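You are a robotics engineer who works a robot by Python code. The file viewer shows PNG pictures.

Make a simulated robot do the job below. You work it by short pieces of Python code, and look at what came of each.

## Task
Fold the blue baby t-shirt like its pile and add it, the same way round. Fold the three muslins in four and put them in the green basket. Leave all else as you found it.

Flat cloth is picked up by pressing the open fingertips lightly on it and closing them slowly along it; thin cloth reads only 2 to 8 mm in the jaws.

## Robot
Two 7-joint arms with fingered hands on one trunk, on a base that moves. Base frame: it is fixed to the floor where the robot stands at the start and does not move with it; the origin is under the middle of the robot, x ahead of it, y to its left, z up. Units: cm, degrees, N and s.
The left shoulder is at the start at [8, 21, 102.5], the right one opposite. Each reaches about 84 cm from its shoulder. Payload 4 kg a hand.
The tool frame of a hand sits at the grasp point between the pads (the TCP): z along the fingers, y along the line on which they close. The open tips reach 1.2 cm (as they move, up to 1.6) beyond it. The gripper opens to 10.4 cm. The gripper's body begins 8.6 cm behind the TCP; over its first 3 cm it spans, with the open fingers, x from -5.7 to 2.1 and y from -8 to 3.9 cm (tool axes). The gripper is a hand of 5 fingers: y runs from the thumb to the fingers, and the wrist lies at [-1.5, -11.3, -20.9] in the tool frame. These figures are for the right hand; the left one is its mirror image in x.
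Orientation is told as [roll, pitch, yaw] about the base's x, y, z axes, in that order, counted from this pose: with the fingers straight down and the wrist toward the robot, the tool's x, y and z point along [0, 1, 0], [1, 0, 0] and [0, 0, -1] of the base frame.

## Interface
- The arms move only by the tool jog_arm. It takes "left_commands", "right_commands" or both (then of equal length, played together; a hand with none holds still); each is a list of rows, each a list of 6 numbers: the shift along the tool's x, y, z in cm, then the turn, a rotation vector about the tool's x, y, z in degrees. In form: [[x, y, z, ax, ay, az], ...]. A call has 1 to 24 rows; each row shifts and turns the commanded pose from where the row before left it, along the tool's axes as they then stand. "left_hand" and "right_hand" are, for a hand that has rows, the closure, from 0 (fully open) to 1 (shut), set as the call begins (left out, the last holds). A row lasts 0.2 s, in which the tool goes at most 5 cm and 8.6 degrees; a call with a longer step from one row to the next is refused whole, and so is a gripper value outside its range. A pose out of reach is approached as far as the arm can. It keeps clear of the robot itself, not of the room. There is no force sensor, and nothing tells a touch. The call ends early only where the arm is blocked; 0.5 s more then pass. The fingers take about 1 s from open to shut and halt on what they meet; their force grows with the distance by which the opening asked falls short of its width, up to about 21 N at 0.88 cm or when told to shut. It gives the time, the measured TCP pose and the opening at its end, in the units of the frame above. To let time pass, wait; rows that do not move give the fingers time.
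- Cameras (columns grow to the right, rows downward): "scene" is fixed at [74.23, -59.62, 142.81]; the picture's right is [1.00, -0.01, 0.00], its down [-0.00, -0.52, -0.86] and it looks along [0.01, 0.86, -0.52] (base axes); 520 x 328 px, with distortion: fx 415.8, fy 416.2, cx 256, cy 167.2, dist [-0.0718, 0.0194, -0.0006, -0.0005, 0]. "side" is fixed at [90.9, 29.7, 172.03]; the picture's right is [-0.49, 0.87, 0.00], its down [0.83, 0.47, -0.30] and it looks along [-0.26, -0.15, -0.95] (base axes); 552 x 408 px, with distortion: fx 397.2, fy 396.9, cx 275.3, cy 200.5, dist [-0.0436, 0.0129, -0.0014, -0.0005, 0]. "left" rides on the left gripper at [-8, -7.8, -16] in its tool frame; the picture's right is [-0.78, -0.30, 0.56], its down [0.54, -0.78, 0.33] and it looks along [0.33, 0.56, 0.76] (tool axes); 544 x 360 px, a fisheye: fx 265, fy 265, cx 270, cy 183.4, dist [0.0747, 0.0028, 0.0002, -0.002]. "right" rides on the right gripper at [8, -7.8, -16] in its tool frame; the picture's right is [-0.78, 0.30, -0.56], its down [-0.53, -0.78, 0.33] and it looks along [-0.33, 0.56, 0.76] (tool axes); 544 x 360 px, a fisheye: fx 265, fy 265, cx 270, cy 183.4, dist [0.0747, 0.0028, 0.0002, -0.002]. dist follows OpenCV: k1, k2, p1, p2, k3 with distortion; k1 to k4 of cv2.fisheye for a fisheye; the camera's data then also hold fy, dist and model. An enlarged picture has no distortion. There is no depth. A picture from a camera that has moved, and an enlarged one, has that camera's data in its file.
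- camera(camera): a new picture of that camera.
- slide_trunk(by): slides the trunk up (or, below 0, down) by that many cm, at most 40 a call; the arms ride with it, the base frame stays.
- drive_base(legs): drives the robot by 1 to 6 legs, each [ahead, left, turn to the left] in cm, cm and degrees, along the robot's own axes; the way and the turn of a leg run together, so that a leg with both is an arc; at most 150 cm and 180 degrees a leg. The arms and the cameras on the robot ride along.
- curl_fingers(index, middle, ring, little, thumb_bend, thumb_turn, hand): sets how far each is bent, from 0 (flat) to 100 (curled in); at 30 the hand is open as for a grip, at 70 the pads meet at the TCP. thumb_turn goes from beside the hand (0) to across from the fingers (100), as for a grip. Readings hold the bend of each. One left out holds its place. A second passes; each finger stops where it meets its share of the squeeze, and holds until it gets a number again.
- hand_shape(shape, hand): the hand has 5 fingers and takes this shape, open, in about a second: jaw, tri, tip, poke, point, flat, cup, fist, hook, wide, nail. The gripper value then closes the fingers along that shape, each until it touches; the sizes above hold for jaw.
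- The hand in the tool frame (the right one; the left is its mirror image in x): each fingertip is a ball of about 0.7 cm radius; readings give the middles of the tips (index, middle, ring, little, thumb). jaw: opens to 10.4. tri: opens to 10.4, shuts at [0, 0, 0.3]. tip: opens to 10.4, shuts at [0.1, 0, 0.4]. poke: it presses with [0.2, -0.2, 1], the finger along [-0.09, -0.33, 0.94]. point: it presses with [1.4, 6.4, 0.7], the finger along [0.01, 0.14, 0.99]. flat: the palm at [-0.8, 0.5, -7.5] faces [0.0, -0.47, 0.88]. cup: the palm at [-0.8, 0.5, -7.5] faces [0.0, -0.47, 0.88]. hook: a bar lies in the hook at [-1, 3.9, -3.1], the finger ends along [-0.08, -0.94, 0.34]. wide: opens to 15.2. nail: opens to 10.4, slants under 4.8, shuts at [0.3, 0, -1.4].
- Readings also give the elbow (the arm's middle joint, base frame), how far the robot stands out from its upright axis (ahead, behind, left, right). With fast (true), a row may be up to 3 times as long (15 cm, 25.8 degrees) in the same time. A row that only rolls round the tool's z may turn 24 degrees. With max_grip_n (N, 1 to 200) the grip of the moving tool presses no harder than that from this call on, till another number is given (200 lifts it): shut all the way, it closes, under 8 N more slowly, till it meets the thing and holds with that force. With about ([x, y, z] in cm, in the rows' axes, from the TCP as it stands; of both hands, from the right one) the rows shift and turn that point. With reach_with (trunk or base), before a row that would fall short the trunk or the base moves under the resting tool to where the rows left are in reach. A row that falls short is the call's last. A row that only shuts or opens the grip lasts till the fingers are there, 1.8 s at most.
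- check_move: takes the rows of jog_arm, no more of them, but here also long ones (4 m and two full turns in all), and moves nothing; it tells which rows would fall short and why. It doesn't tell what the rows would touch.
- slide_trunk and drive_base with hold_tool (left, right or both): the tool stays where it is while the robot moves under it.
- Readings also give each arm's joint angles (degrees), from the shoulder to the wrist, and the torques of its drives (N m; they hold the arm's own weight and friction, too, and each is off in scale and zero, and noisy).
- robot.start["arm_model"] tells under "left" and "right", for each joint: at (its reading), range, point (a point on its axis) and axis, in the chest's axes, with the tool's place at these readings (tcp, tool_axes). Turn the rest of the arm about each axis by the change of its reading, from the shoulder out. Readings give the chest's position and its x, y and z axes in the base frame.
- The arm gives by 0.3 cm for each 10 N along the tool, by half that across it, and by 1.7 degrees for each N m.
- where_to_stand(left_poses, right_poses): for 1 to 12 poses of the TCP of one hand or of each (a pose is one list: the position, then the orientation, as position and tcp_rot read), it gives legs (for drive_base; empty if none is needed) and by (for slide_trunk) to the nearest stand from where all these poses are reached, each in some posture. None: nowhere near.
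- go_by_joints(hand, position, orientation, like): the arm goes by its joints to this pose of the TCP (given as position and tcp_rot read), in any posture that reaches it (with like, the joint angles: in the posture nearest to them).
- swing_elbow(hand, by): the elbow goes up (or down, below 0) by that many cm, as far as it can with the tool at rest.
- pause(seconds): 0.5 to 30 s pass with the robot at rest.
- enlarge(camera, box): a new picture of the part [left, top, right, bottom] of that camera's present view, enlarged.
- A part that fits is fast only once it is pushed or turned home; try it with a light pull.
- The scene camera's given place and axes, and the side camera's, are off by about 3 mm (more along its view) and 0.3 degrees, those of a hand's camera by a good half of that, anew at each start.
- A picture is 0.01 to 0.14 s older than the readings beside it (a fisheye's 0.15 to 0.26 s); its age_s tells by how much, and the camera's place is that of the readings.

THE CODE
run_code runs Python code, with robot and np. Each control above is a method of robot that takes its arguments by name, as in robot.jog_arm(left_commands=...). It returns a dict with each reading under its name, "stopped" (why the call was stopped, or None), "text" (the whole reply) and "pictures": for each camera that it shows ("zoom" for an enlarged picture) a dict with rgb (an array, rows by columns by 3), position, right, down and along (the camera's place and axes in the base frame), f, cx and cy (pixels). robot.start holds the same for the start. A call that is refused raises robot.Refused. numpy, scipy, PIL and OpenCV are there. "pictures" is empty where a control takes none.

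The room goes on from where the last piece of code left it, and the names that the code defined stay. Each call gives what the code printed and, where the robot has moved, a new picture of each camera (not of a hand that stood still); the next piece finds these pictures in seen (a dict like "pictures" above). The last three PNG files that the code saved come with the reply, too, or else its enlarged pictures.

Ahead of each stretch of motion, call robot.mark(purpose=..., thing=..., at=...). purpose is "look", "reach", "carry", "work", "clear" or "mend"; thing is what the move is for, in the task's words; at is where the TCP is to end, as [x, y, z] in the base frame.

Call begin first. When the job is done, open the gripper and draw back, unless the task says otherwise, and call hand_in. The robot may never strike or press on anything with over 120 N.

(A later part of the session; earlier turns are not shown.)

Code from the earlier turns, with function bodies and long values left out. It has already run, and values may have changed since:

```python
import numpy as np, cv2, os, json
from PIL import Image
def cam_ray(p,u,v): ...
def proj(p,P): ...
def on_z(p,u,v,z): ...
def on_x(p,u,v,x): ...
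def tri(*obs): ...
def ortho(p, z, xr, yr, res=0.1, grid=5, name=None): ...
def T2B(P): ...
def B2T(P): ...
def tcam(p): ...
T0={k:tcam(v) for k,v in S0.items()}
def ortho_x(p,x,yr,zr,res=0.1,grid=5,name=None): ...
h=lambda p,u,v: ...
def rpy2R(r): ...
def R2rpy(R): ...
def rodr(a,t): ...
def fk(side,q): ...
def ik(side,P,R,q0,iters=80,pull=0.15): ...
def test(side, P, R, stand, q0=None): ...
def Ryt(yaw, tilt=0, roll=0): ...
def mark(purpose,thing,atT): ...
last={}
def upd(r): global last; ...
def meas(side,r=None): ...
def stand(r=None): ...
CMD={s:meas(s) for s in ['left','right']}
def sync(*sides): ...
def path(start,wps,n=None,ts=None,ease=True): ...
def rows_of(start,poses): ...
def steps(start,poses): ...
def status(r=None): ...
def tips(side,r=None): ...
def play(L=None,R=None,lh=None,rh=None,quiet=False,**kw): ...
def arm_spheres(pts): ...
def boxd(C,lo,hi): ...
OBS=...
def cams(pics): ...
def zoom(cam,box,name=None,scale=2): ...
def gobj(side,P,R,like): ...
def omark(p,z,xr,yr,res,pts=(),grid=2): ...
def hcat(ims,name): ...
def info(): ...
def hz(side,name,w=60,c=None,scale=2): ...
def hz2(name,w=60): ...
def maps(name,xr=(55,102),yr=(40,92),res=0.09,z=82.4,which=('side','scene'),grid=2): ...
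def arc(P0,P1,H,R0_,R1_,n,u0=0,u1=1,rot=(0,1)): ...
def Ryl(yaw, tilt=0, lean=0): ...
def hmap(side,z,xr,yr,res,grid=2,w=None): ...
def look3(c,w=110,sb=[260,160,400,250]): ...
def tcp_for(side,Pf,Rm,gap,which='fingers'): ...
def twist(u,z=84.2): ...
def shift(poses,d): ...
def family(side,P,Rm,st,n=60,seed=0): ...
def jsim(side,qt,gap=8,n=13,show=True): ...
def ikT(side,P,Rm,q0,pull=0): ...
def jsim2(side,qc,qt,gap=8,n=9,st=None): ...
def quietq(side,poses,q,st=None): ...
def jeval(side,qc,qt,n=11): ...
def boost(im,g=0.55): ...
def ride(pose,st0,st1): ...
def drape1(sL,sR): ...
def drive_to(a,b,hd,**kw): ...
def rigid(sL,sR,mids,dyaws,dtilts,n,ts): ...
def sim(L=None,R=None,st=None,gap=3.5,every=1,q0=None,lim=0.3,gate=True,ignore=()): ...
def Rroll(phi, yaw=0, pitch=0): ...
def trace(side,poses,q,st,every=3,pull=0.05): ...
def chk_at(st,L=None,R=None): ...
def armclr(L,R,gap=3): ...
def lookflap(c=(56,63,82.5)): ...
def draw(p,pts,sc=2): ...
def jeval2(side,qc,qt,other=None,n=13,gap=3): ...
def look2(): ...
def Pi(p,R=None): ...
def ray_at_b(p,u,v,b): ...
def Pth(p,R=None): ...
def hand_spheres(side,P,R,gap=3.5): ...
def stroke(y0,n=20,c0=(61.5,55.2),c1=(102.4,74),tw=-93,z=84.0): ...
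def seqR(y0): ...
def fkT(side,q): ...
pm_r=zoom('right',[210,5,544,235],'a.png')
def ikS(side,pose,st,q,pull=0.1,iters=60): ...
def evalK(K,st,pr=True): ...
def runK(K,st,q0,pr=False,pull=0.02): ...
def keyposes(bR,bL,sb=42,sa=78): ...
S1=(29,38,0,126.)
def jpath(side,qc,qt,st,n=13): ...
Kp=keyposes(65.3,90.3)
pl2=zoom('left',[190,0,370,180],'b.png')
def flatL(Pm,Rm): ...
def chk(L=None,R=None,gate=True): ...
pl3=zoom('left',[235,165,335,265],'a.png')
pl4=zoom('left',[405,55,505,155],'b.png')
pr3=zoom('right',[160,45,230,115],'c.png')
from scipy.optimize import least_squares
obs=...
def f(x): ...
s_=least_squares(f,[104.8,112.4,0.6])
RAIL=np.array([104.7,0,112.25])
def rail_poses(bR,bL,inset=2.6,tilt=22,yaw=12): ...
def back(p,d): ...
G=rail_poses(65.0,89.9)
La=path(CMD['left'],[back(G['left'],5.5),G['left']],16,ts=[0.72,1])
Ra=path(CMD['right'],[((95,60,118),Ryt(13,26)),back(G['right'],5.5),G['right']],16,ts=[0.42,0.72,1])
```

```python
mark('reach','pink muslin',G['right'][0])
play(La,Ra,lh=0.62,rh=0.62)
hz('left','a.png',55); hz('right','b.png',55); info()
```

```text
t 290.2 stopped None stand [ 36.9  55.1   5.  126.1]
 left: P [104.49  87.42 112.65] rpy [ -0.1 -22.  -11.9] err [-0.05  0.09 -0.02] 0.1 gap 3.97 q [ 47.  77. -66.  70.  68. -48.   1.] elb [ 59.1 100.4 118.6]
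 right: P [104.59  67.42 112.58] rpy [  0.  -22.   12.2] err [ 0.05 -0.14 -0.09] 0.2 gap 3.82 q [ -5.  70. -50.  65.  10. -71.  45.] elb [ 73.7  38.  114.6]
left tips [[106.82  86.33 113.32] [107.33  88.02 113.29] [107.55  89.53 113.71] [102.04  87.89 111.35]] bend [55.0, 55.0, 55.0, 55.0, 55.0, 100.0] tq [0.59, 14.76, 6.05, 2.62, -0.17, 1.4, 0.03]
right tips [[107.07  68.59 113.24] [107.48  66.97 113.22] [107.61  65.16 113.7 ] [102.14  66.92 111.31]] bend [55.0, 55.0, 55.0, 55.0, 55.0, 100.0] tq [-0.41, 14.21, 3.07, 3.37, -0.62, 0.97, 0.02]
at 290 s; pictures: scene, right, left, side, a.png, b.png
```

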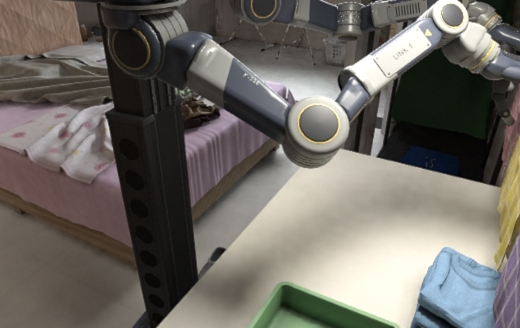

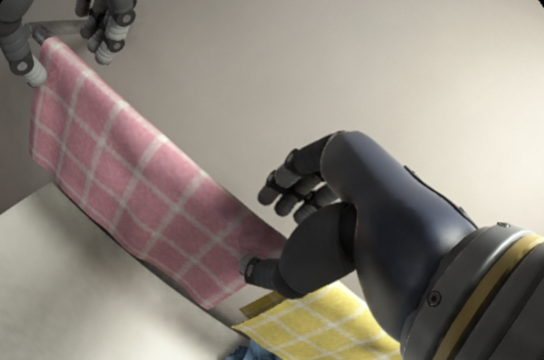

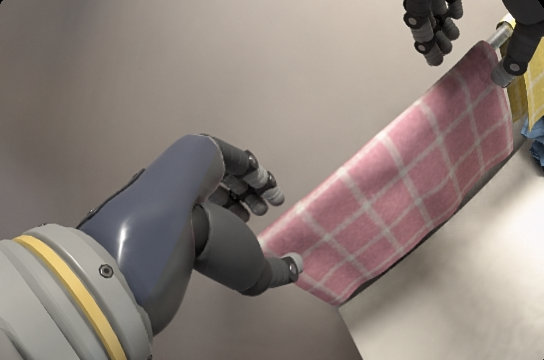

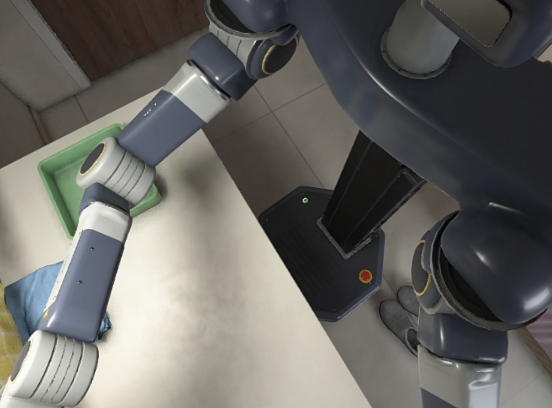

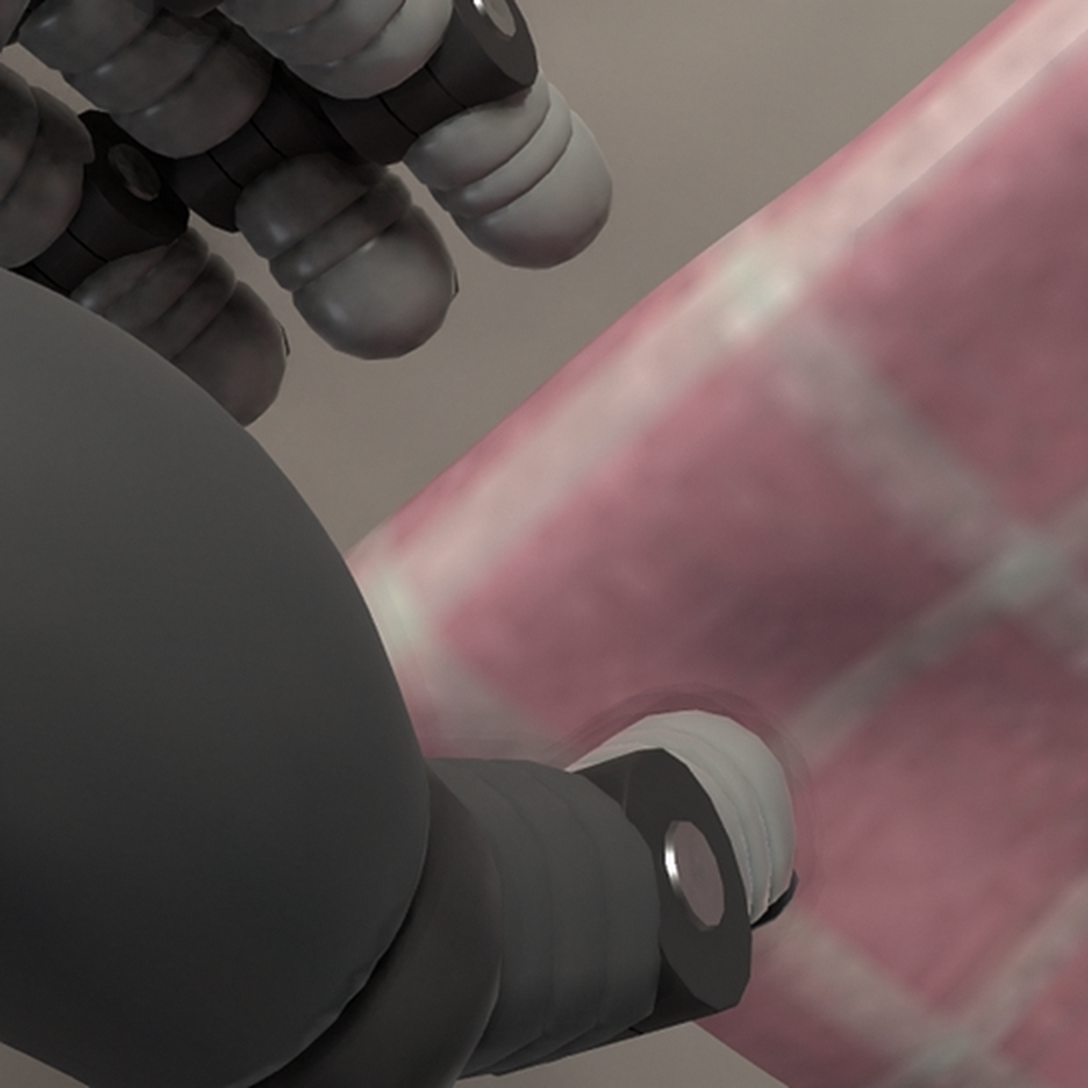

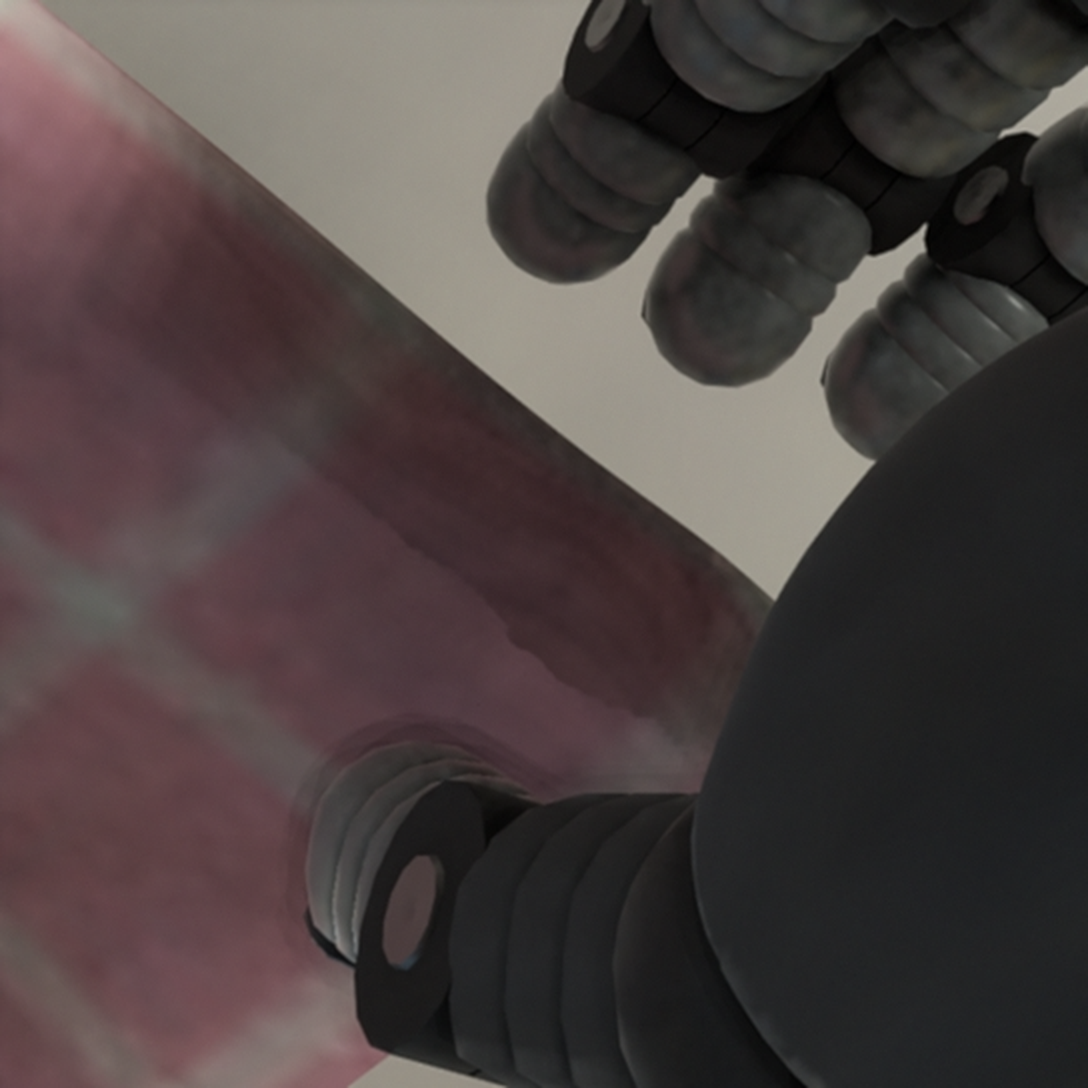

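```python
mark('reach','pink muslin',G['right'][0])
play([G['left']]*4,[G['right']]*4,lh=1.0,rh=1.0,max_grip_n=5)
hz('left','a.png',55); hz('right','b.png',55); info()
```

```text
t 292.4 stopped None stand [ 36.7  55.    5.  126.2]
 left: P [104.37  87.27 113.02] rpy [  0.  -22.3 -11.9] err [-0.17 -0.07  0.35] 0.3 gap 0.41 q [ 47.  77. -66.  70.  68. -48.   1.] elb [ 59.2 100.4 118.4]
 right: P [104.45  67.37 113.3 ] rpy [  0.1 -22.6  12.3] err [-0.09 -0.2   0.63] 0.7 gap 0.03 q [ -5.  70. -50.  65.  10. -71.  45.] elb [ 74.2  38.3 115.1]
left tips [[105.43  86.4  113.08] [105.54  88.08 113.04] [105.43  89.88 113.26] [103.53  87.42 112.35]] bend [67.0, 68.0, 71.0, 71.0, 69.0, 100.0] tq [-0.26, 11.82, 3.82, 1.1, -0.19, 0.35, -0.08]
right tips [[105.21  68.23 113.19] [105.57  66.31 113.27] [105.15  64.7  113.26] [103.56  67.25 112.66]] bend [67.0, 69.0, 71.0, 72.0, 68.0, 100.0] tq [-0.88, 9.84, 1.74, 1.41, 0.23, -0.28, -0.02]
at 293 s; pictures: scene, right, left, side, a.png, b.png
```

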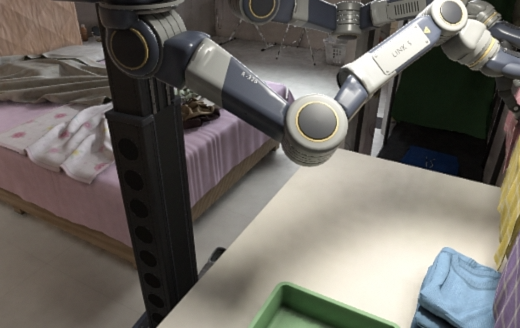

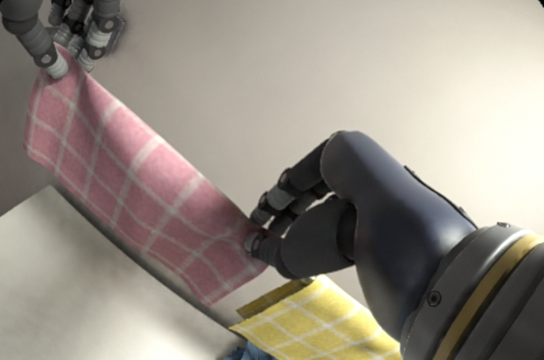

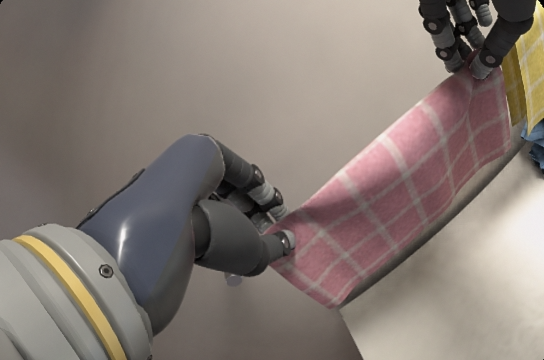

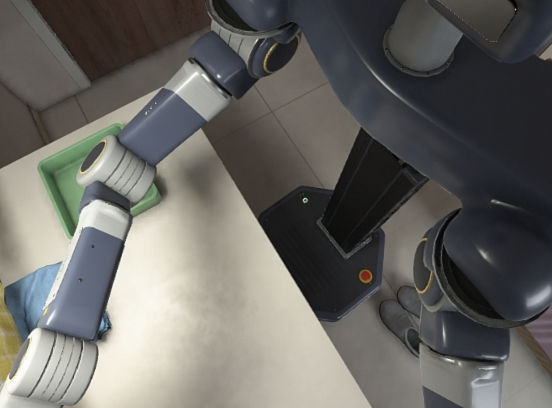

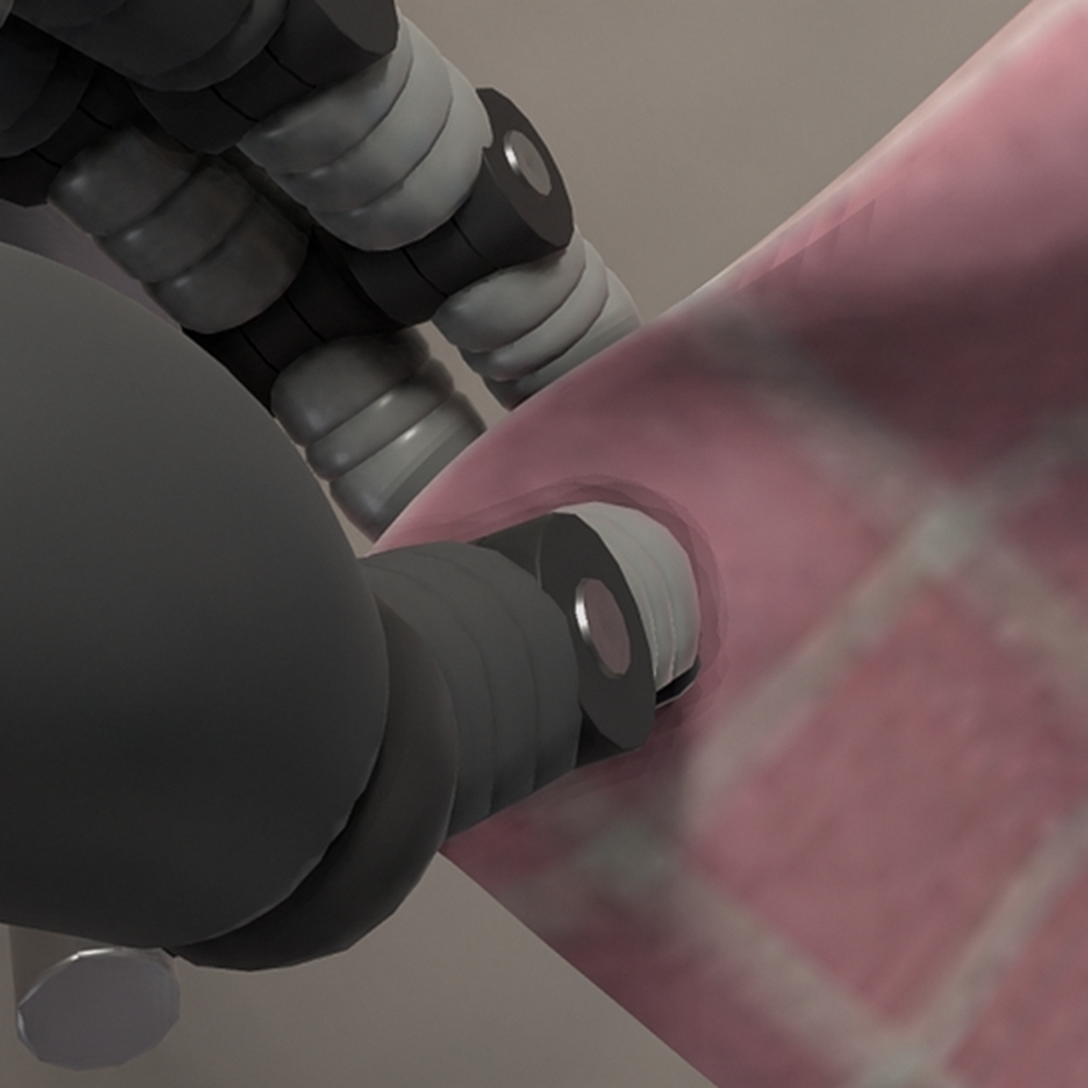

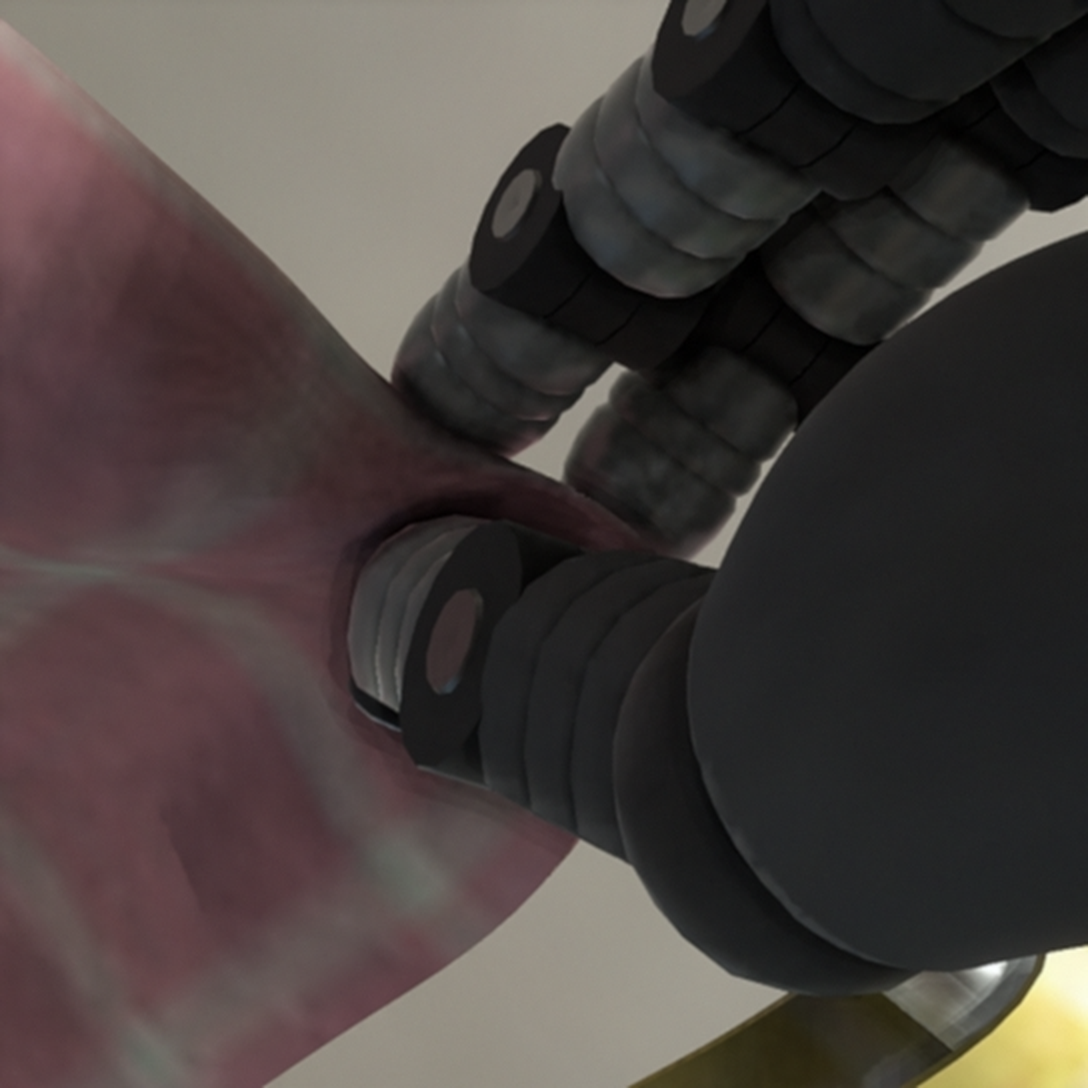

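```python
ds=[0.3,0.6,0.9,1.25,1.7,2.4,3.2,4.0]
up=np.array([-0.15,0,1.0])
Ll=[(G['left'][0]+d*up,G['left'][1]) for d in ds]; Rl=[(G['right'][0]+d*up,G['right'][1]) for d in ds]
mark('carry','pink muslin',Rl[-1][0])
play(Ll,Rl,lh=1.0,rh=1.0,max_grip_n=10)
hz('left','a.png',55); hz('right','b.png',55); info()
```

```text
t 295.4 stopped None stand [ 37.  55.   5. 126.]
 left: P [103.84  87.44 116.66] rpy [ -0.1 -21.9 -11.8] err [-0.1   0.1  -0.01] 0.2 gap 0.01 q [ 47.  81. -63.  71.  70. -53.   2.] elb [ 59.  100.8 120.3]
 right: P [103.86  67.43 116.65] rpy [  0.  -22.   12.2] err [-0.07 -0.14 -0.02] 0.2 gap 0.02 q [ -5.  75. -49.  65.  13. -75.  43.] elb [ 74.7  38.6 117. ]
left tips [[104.65  86.56 116.6 ] [104.88  88.39 116.51] [104.63  90.03 116.81] [103.54  87.47 116.31]] bend [68.0, 70.0, 71.0, 71.0, 71.0, 100.0] tq [0.5, 15.07, 6.13, 2.08, -0.07, 1.35, -0.03]
right tips [[104.33  68.22 116.44] [104.56  66.56 116.49] [104.47  64.73 116.6 ] [103.19  67.29 116.05]] bend [70.0, 71.0, 72.0, 72.0, 70.0, 100.0] tq [-0.84, 13.11, 2.75, 2.87, -0.72, 0.93, 0.08]
at 296 s; pictures: scene, right, left, side, a.png, b.png
```

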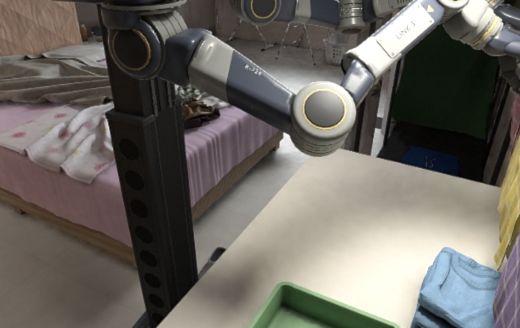

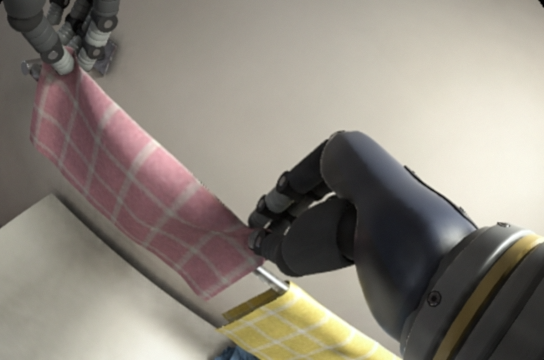

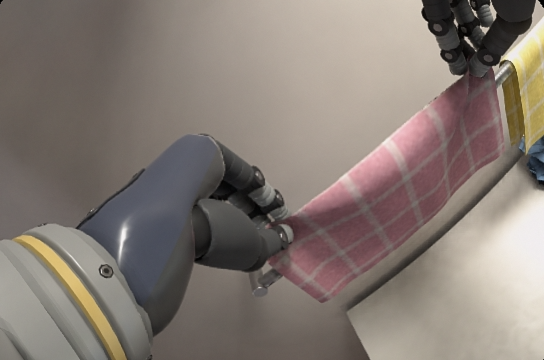

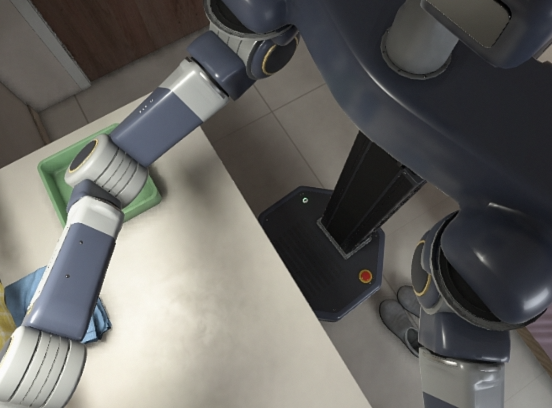

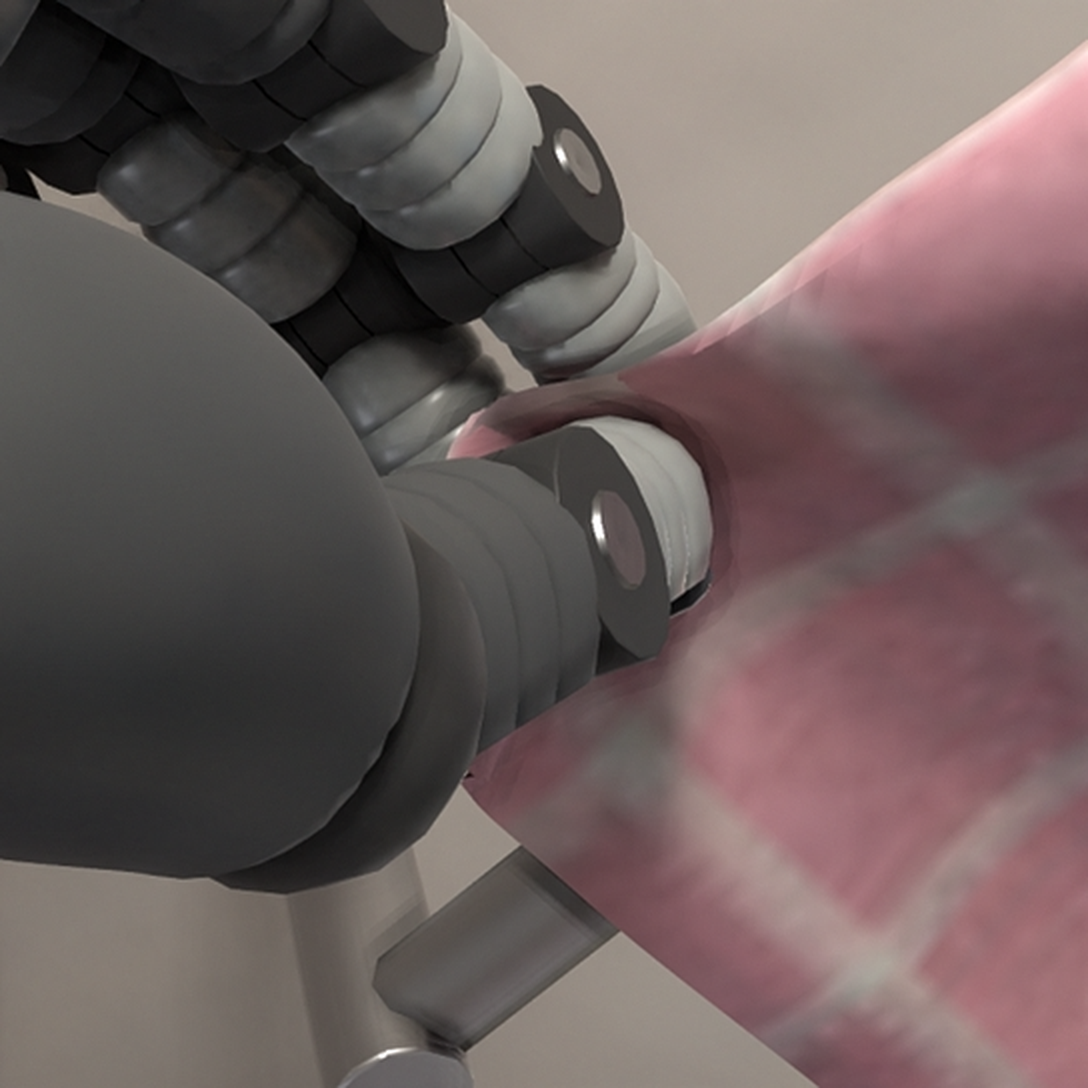

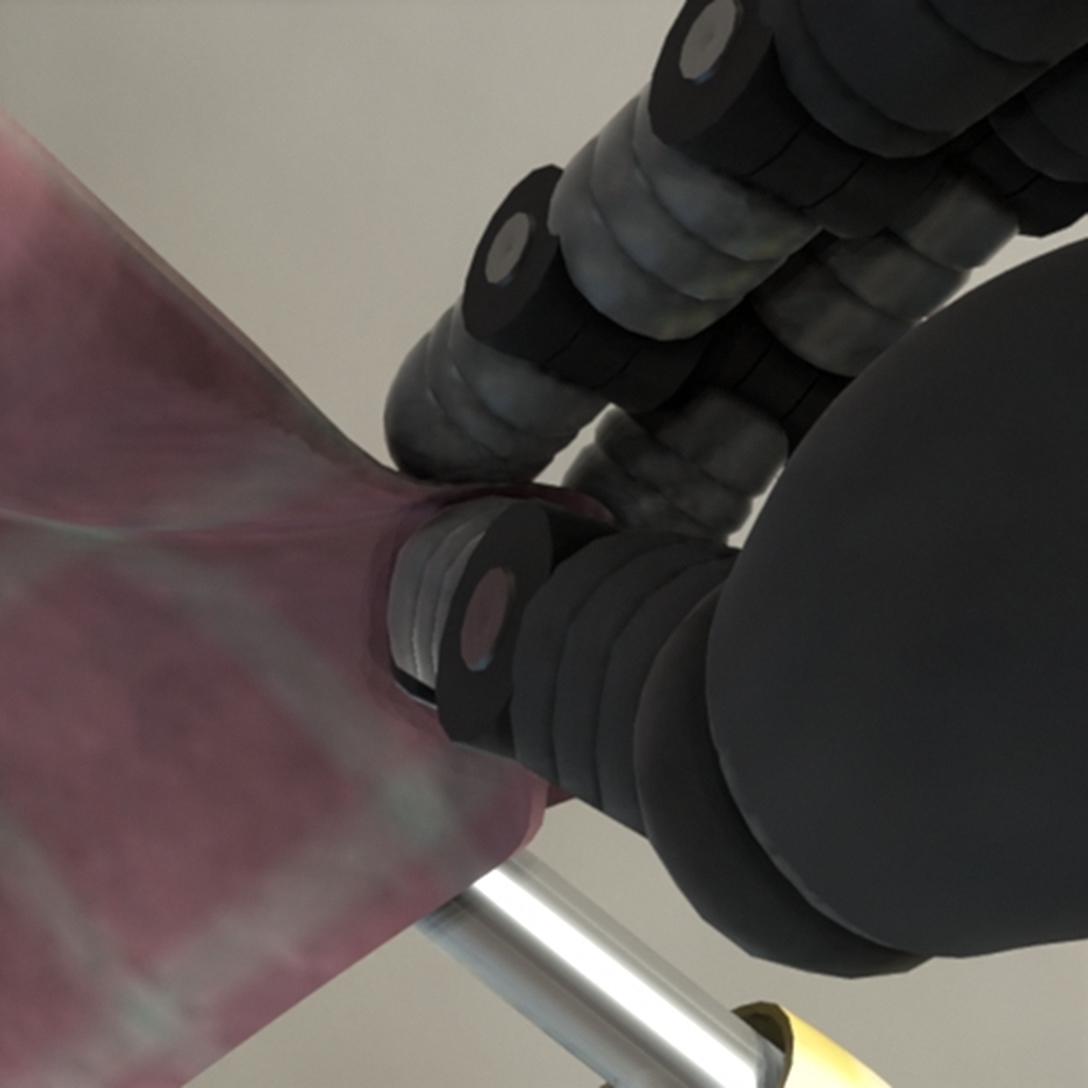

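```python
def pair(a,bc,z,w,tilt,yaw=12,rot=0):
    Rr=rodr([0,0,1],np.radians(rot)); c=np.array([a,bc,z],float)
    return (c+Rr@np.array([0,w/2,0]),Rr@Ryt(-yaw,tilt)),(c+Rr@np.array([0,-w/2,0]),Rr@Ryt(yaw,tilt))
W=G['left'][0][1]-G['right'][0][1]; bc=(G['left'][0][1]+G['right'][0][1])/2; print(W,bc)
w1=pair(102.8,bc,121.5,W,27); w2=pair(99.5,bc,124,W,32); w3=pair(95.5,bc,122.5,W,32)
Lb=path(CMD['left'],[w1[0],w2[0],w3[0]],11); Rb=path(CMD['right'],[w1[1],w2[1],w3[1]],11)
q=sim(Lb,Rb,gap=0); chk(Lb,Rb)
for s,j,pl_ in (('left',1,Lb),('right',2,Rb)):
    q=quietq(s,pl_,np.array(last[s+'_joint angles']))[0][-1]
    prev=ride(pl_[-1],stand(),S1); print(s,q.round(0),prev[0].round(1))
    for k in Kp[2:]:
        for p in path(prev,[k[j]],8): q,e,mg,pts=ikS(s,p,S1,q,pull=0.01,iters=16)
        prev=k[j]; print('  ',k[0],q.round(0),pts[3].round(0),round(e,1))
```

```text
19.770096581205735 77.45
{'left wall': (7.4, 0), 'left rail': (2.6, 0), 'left muslins': (2.4, 0), 'right wall': (7.4, 0), 'right rail': (2.6, 0), 'right muslins': (2.4, 0), 'arms': (3.8, 0)} {'left': array([ 60.,  74., -55.,  95.,  65., -56.,   7.]), 'right': array([ -3.,  75., -54.,  87.,   7., -88.,  52.])}
every row is in reach
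left [ 62.  76. -58.  95.  67. -54.   9.] [ 90.1  65.1 122.5]
   touch [ 58.  55. -79.  82.  49. -45.   7.] [ 48.  81. 109.] 0.0
   lay [  85.   40. -100.   93.   40.  -41.   -1.] [ 37.  79. 103.] 0.0
   regrasp [ 21.  59. -81.  48.  87. -47. -47.] [ 60.  70. 110.] 0.0
   hang [ 31.  75. -69.  80.  91. -53. -23.] [ 60.  75. 118.] 0.0
   in [ 17.  73. -74.  73.  81. -44. -13.] [ 64.  69. 117.] 0.0
   far [ -5.  66. -77.  50.  77. -30. -16.] [ 64.  58. 114.] 0.0
   end [  8.  52. -76.  51.  88. -28. -44.] [ 60.  64. 107.] 0.0
right [ -4.  74. -52.  87.   5. -88.  51.] [ 88.4  45.4 122.5]
   touch [  1.  52. -61.  68.  10. -61.  47.] [ 60.  15. 107.] 0.0
   lay [  8.  32. -71.  80.  -5. -61.  54.] [ 52.  13. 100.] 0.0
   regrasp [ 17.  50. -82.  69.  58. -46. -14.] [ 58.   8. 106.] 0.0
   hang [ 42.  57. -67. 106.  75. -55. -14.] [ 54.  -1. 109.] 0.0
   in [ 58.  52. -68. 103.  87. -63. -34.] [ 47.  -4. 107.] 0.0
   far [ 70.  47. -74.  89.  88. -70. -57.] [ 43.  -4. 105.] 0.0
   end [ 50.  44. -84.  84.  65. -59. -37.] [ 49.  -0. 104.] 0.0
at 297 s; pictures: scene, side
```

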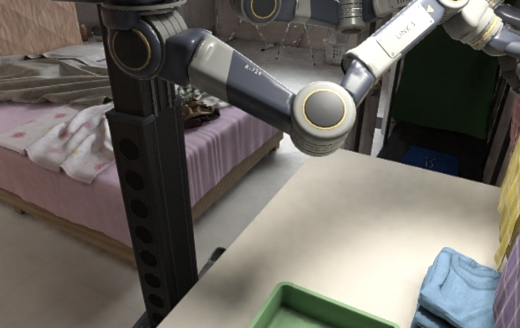

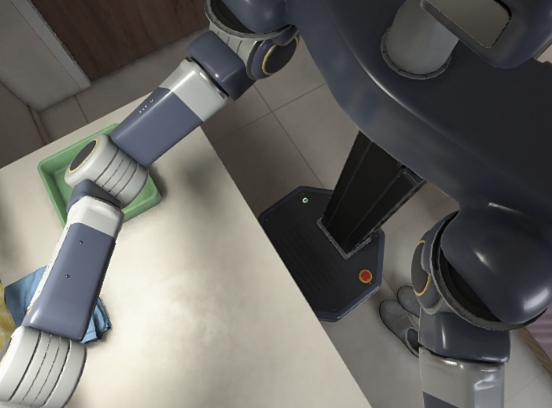

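```python
mark('carry','pink muslin',Rb[-1][0])
play(Lb,Rb)
for uv in [(45,128),(130,75),(200,32)]: print(on_z(tcam(T0['side']) if False else T0['side'],*uv,0).round(0))
Image.fromarray(T0['side']['rgb']).resize((1104,816),Image.LANCZOS).save('a.png')
```

```text
t 299.6 stopped None stand [ 36.9  55.2   5.  126.1]
 left: P [ 95.59  87.29 122.51] rpy [ -0.2 -31.8 -11.7] err [ 0.09 -0.05  0.01] 0.3 gap 0.01 q [ 62.  78. -59.  96.  67. -53.  10.] elb [ 52.3 104.1 118.7]
 right: P [ 95.49  67.48 122.51] rpy [  0.1 -31.6  12. ] err [-0.01 -0.08  0.01] 0.4 gap 0.02 q [ -4.  73. -52.  88.   5. -89.  50.] elb [ 74.6  37.6 116.4]
[113. -66.   0.]
[ 65. -72.   0.]
[ 22. -77.   0.]
at 300 s; pictures: scene, right, left, side, a.png
```

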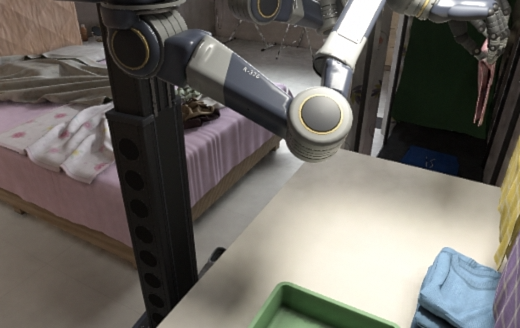

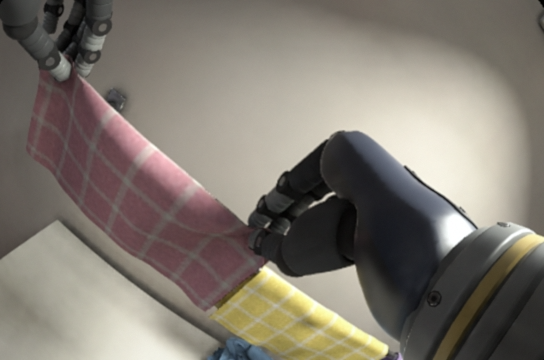

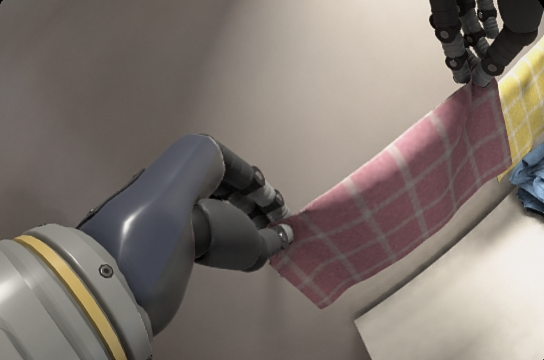

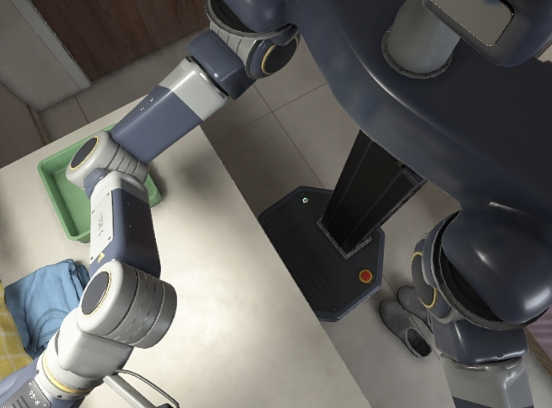

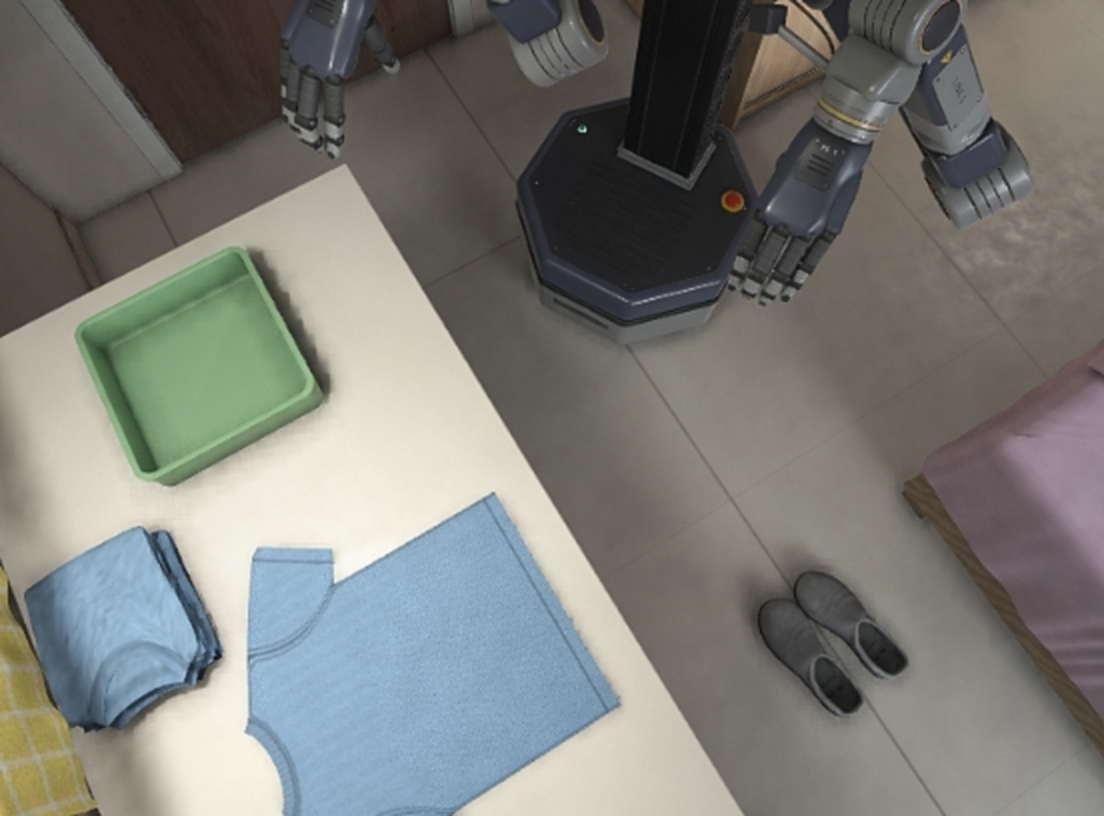

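```python
OBS['muslins']=((103.3,9,100.3),(106.2,62,113.5))
mark('carry','pink muslin',ride(CMD['right'],stand(),S1)[0])
s0=stand(); drive_to(*S1[:3]); sync(); status()
P=(meas('left')[0]+meas('right')[0])/2-[0,0,6]
pc0=tcam(robot.camera(camera='scene')['pictures']['scene']); u,v=proj(pc0,P)[0]; print(u,v)
pc=zoom('scene',[max(u-70,0),max(v-50,0),min(u+70,520),v+50],'a.png')
pr=zoom('right',[10,50,290,330],'b.png'); pl=zoom('left',[255,50,535,330],'c.png')
```

```text
t 301.9 stopped None stand [ 29.1  37.8   0.1 126.2]
 left: P [ 90.37  64.91 122.48] rpy [  0.2 -32.  -17. ] err [0. 0. 0.] 0.0 gap 0.01 q [ 62.  77. -59.  96.  67. -53.  10.] elb [ 48.7  85.4 118.5]
 right: P [ 88.59  45.07 122.62] rpy [  0.2 -31.6   7. ] err [0. 0. 0.] 0.0 gap 0.02 q [ -4.  73. -52.  88.   5. -89.  50.] elb [ 65.1  17.2 116.2]
436.4530706466241 103.2833169716063
at 303 s; pictures: scene, right, left, side, a.png, b.png, c.png
```

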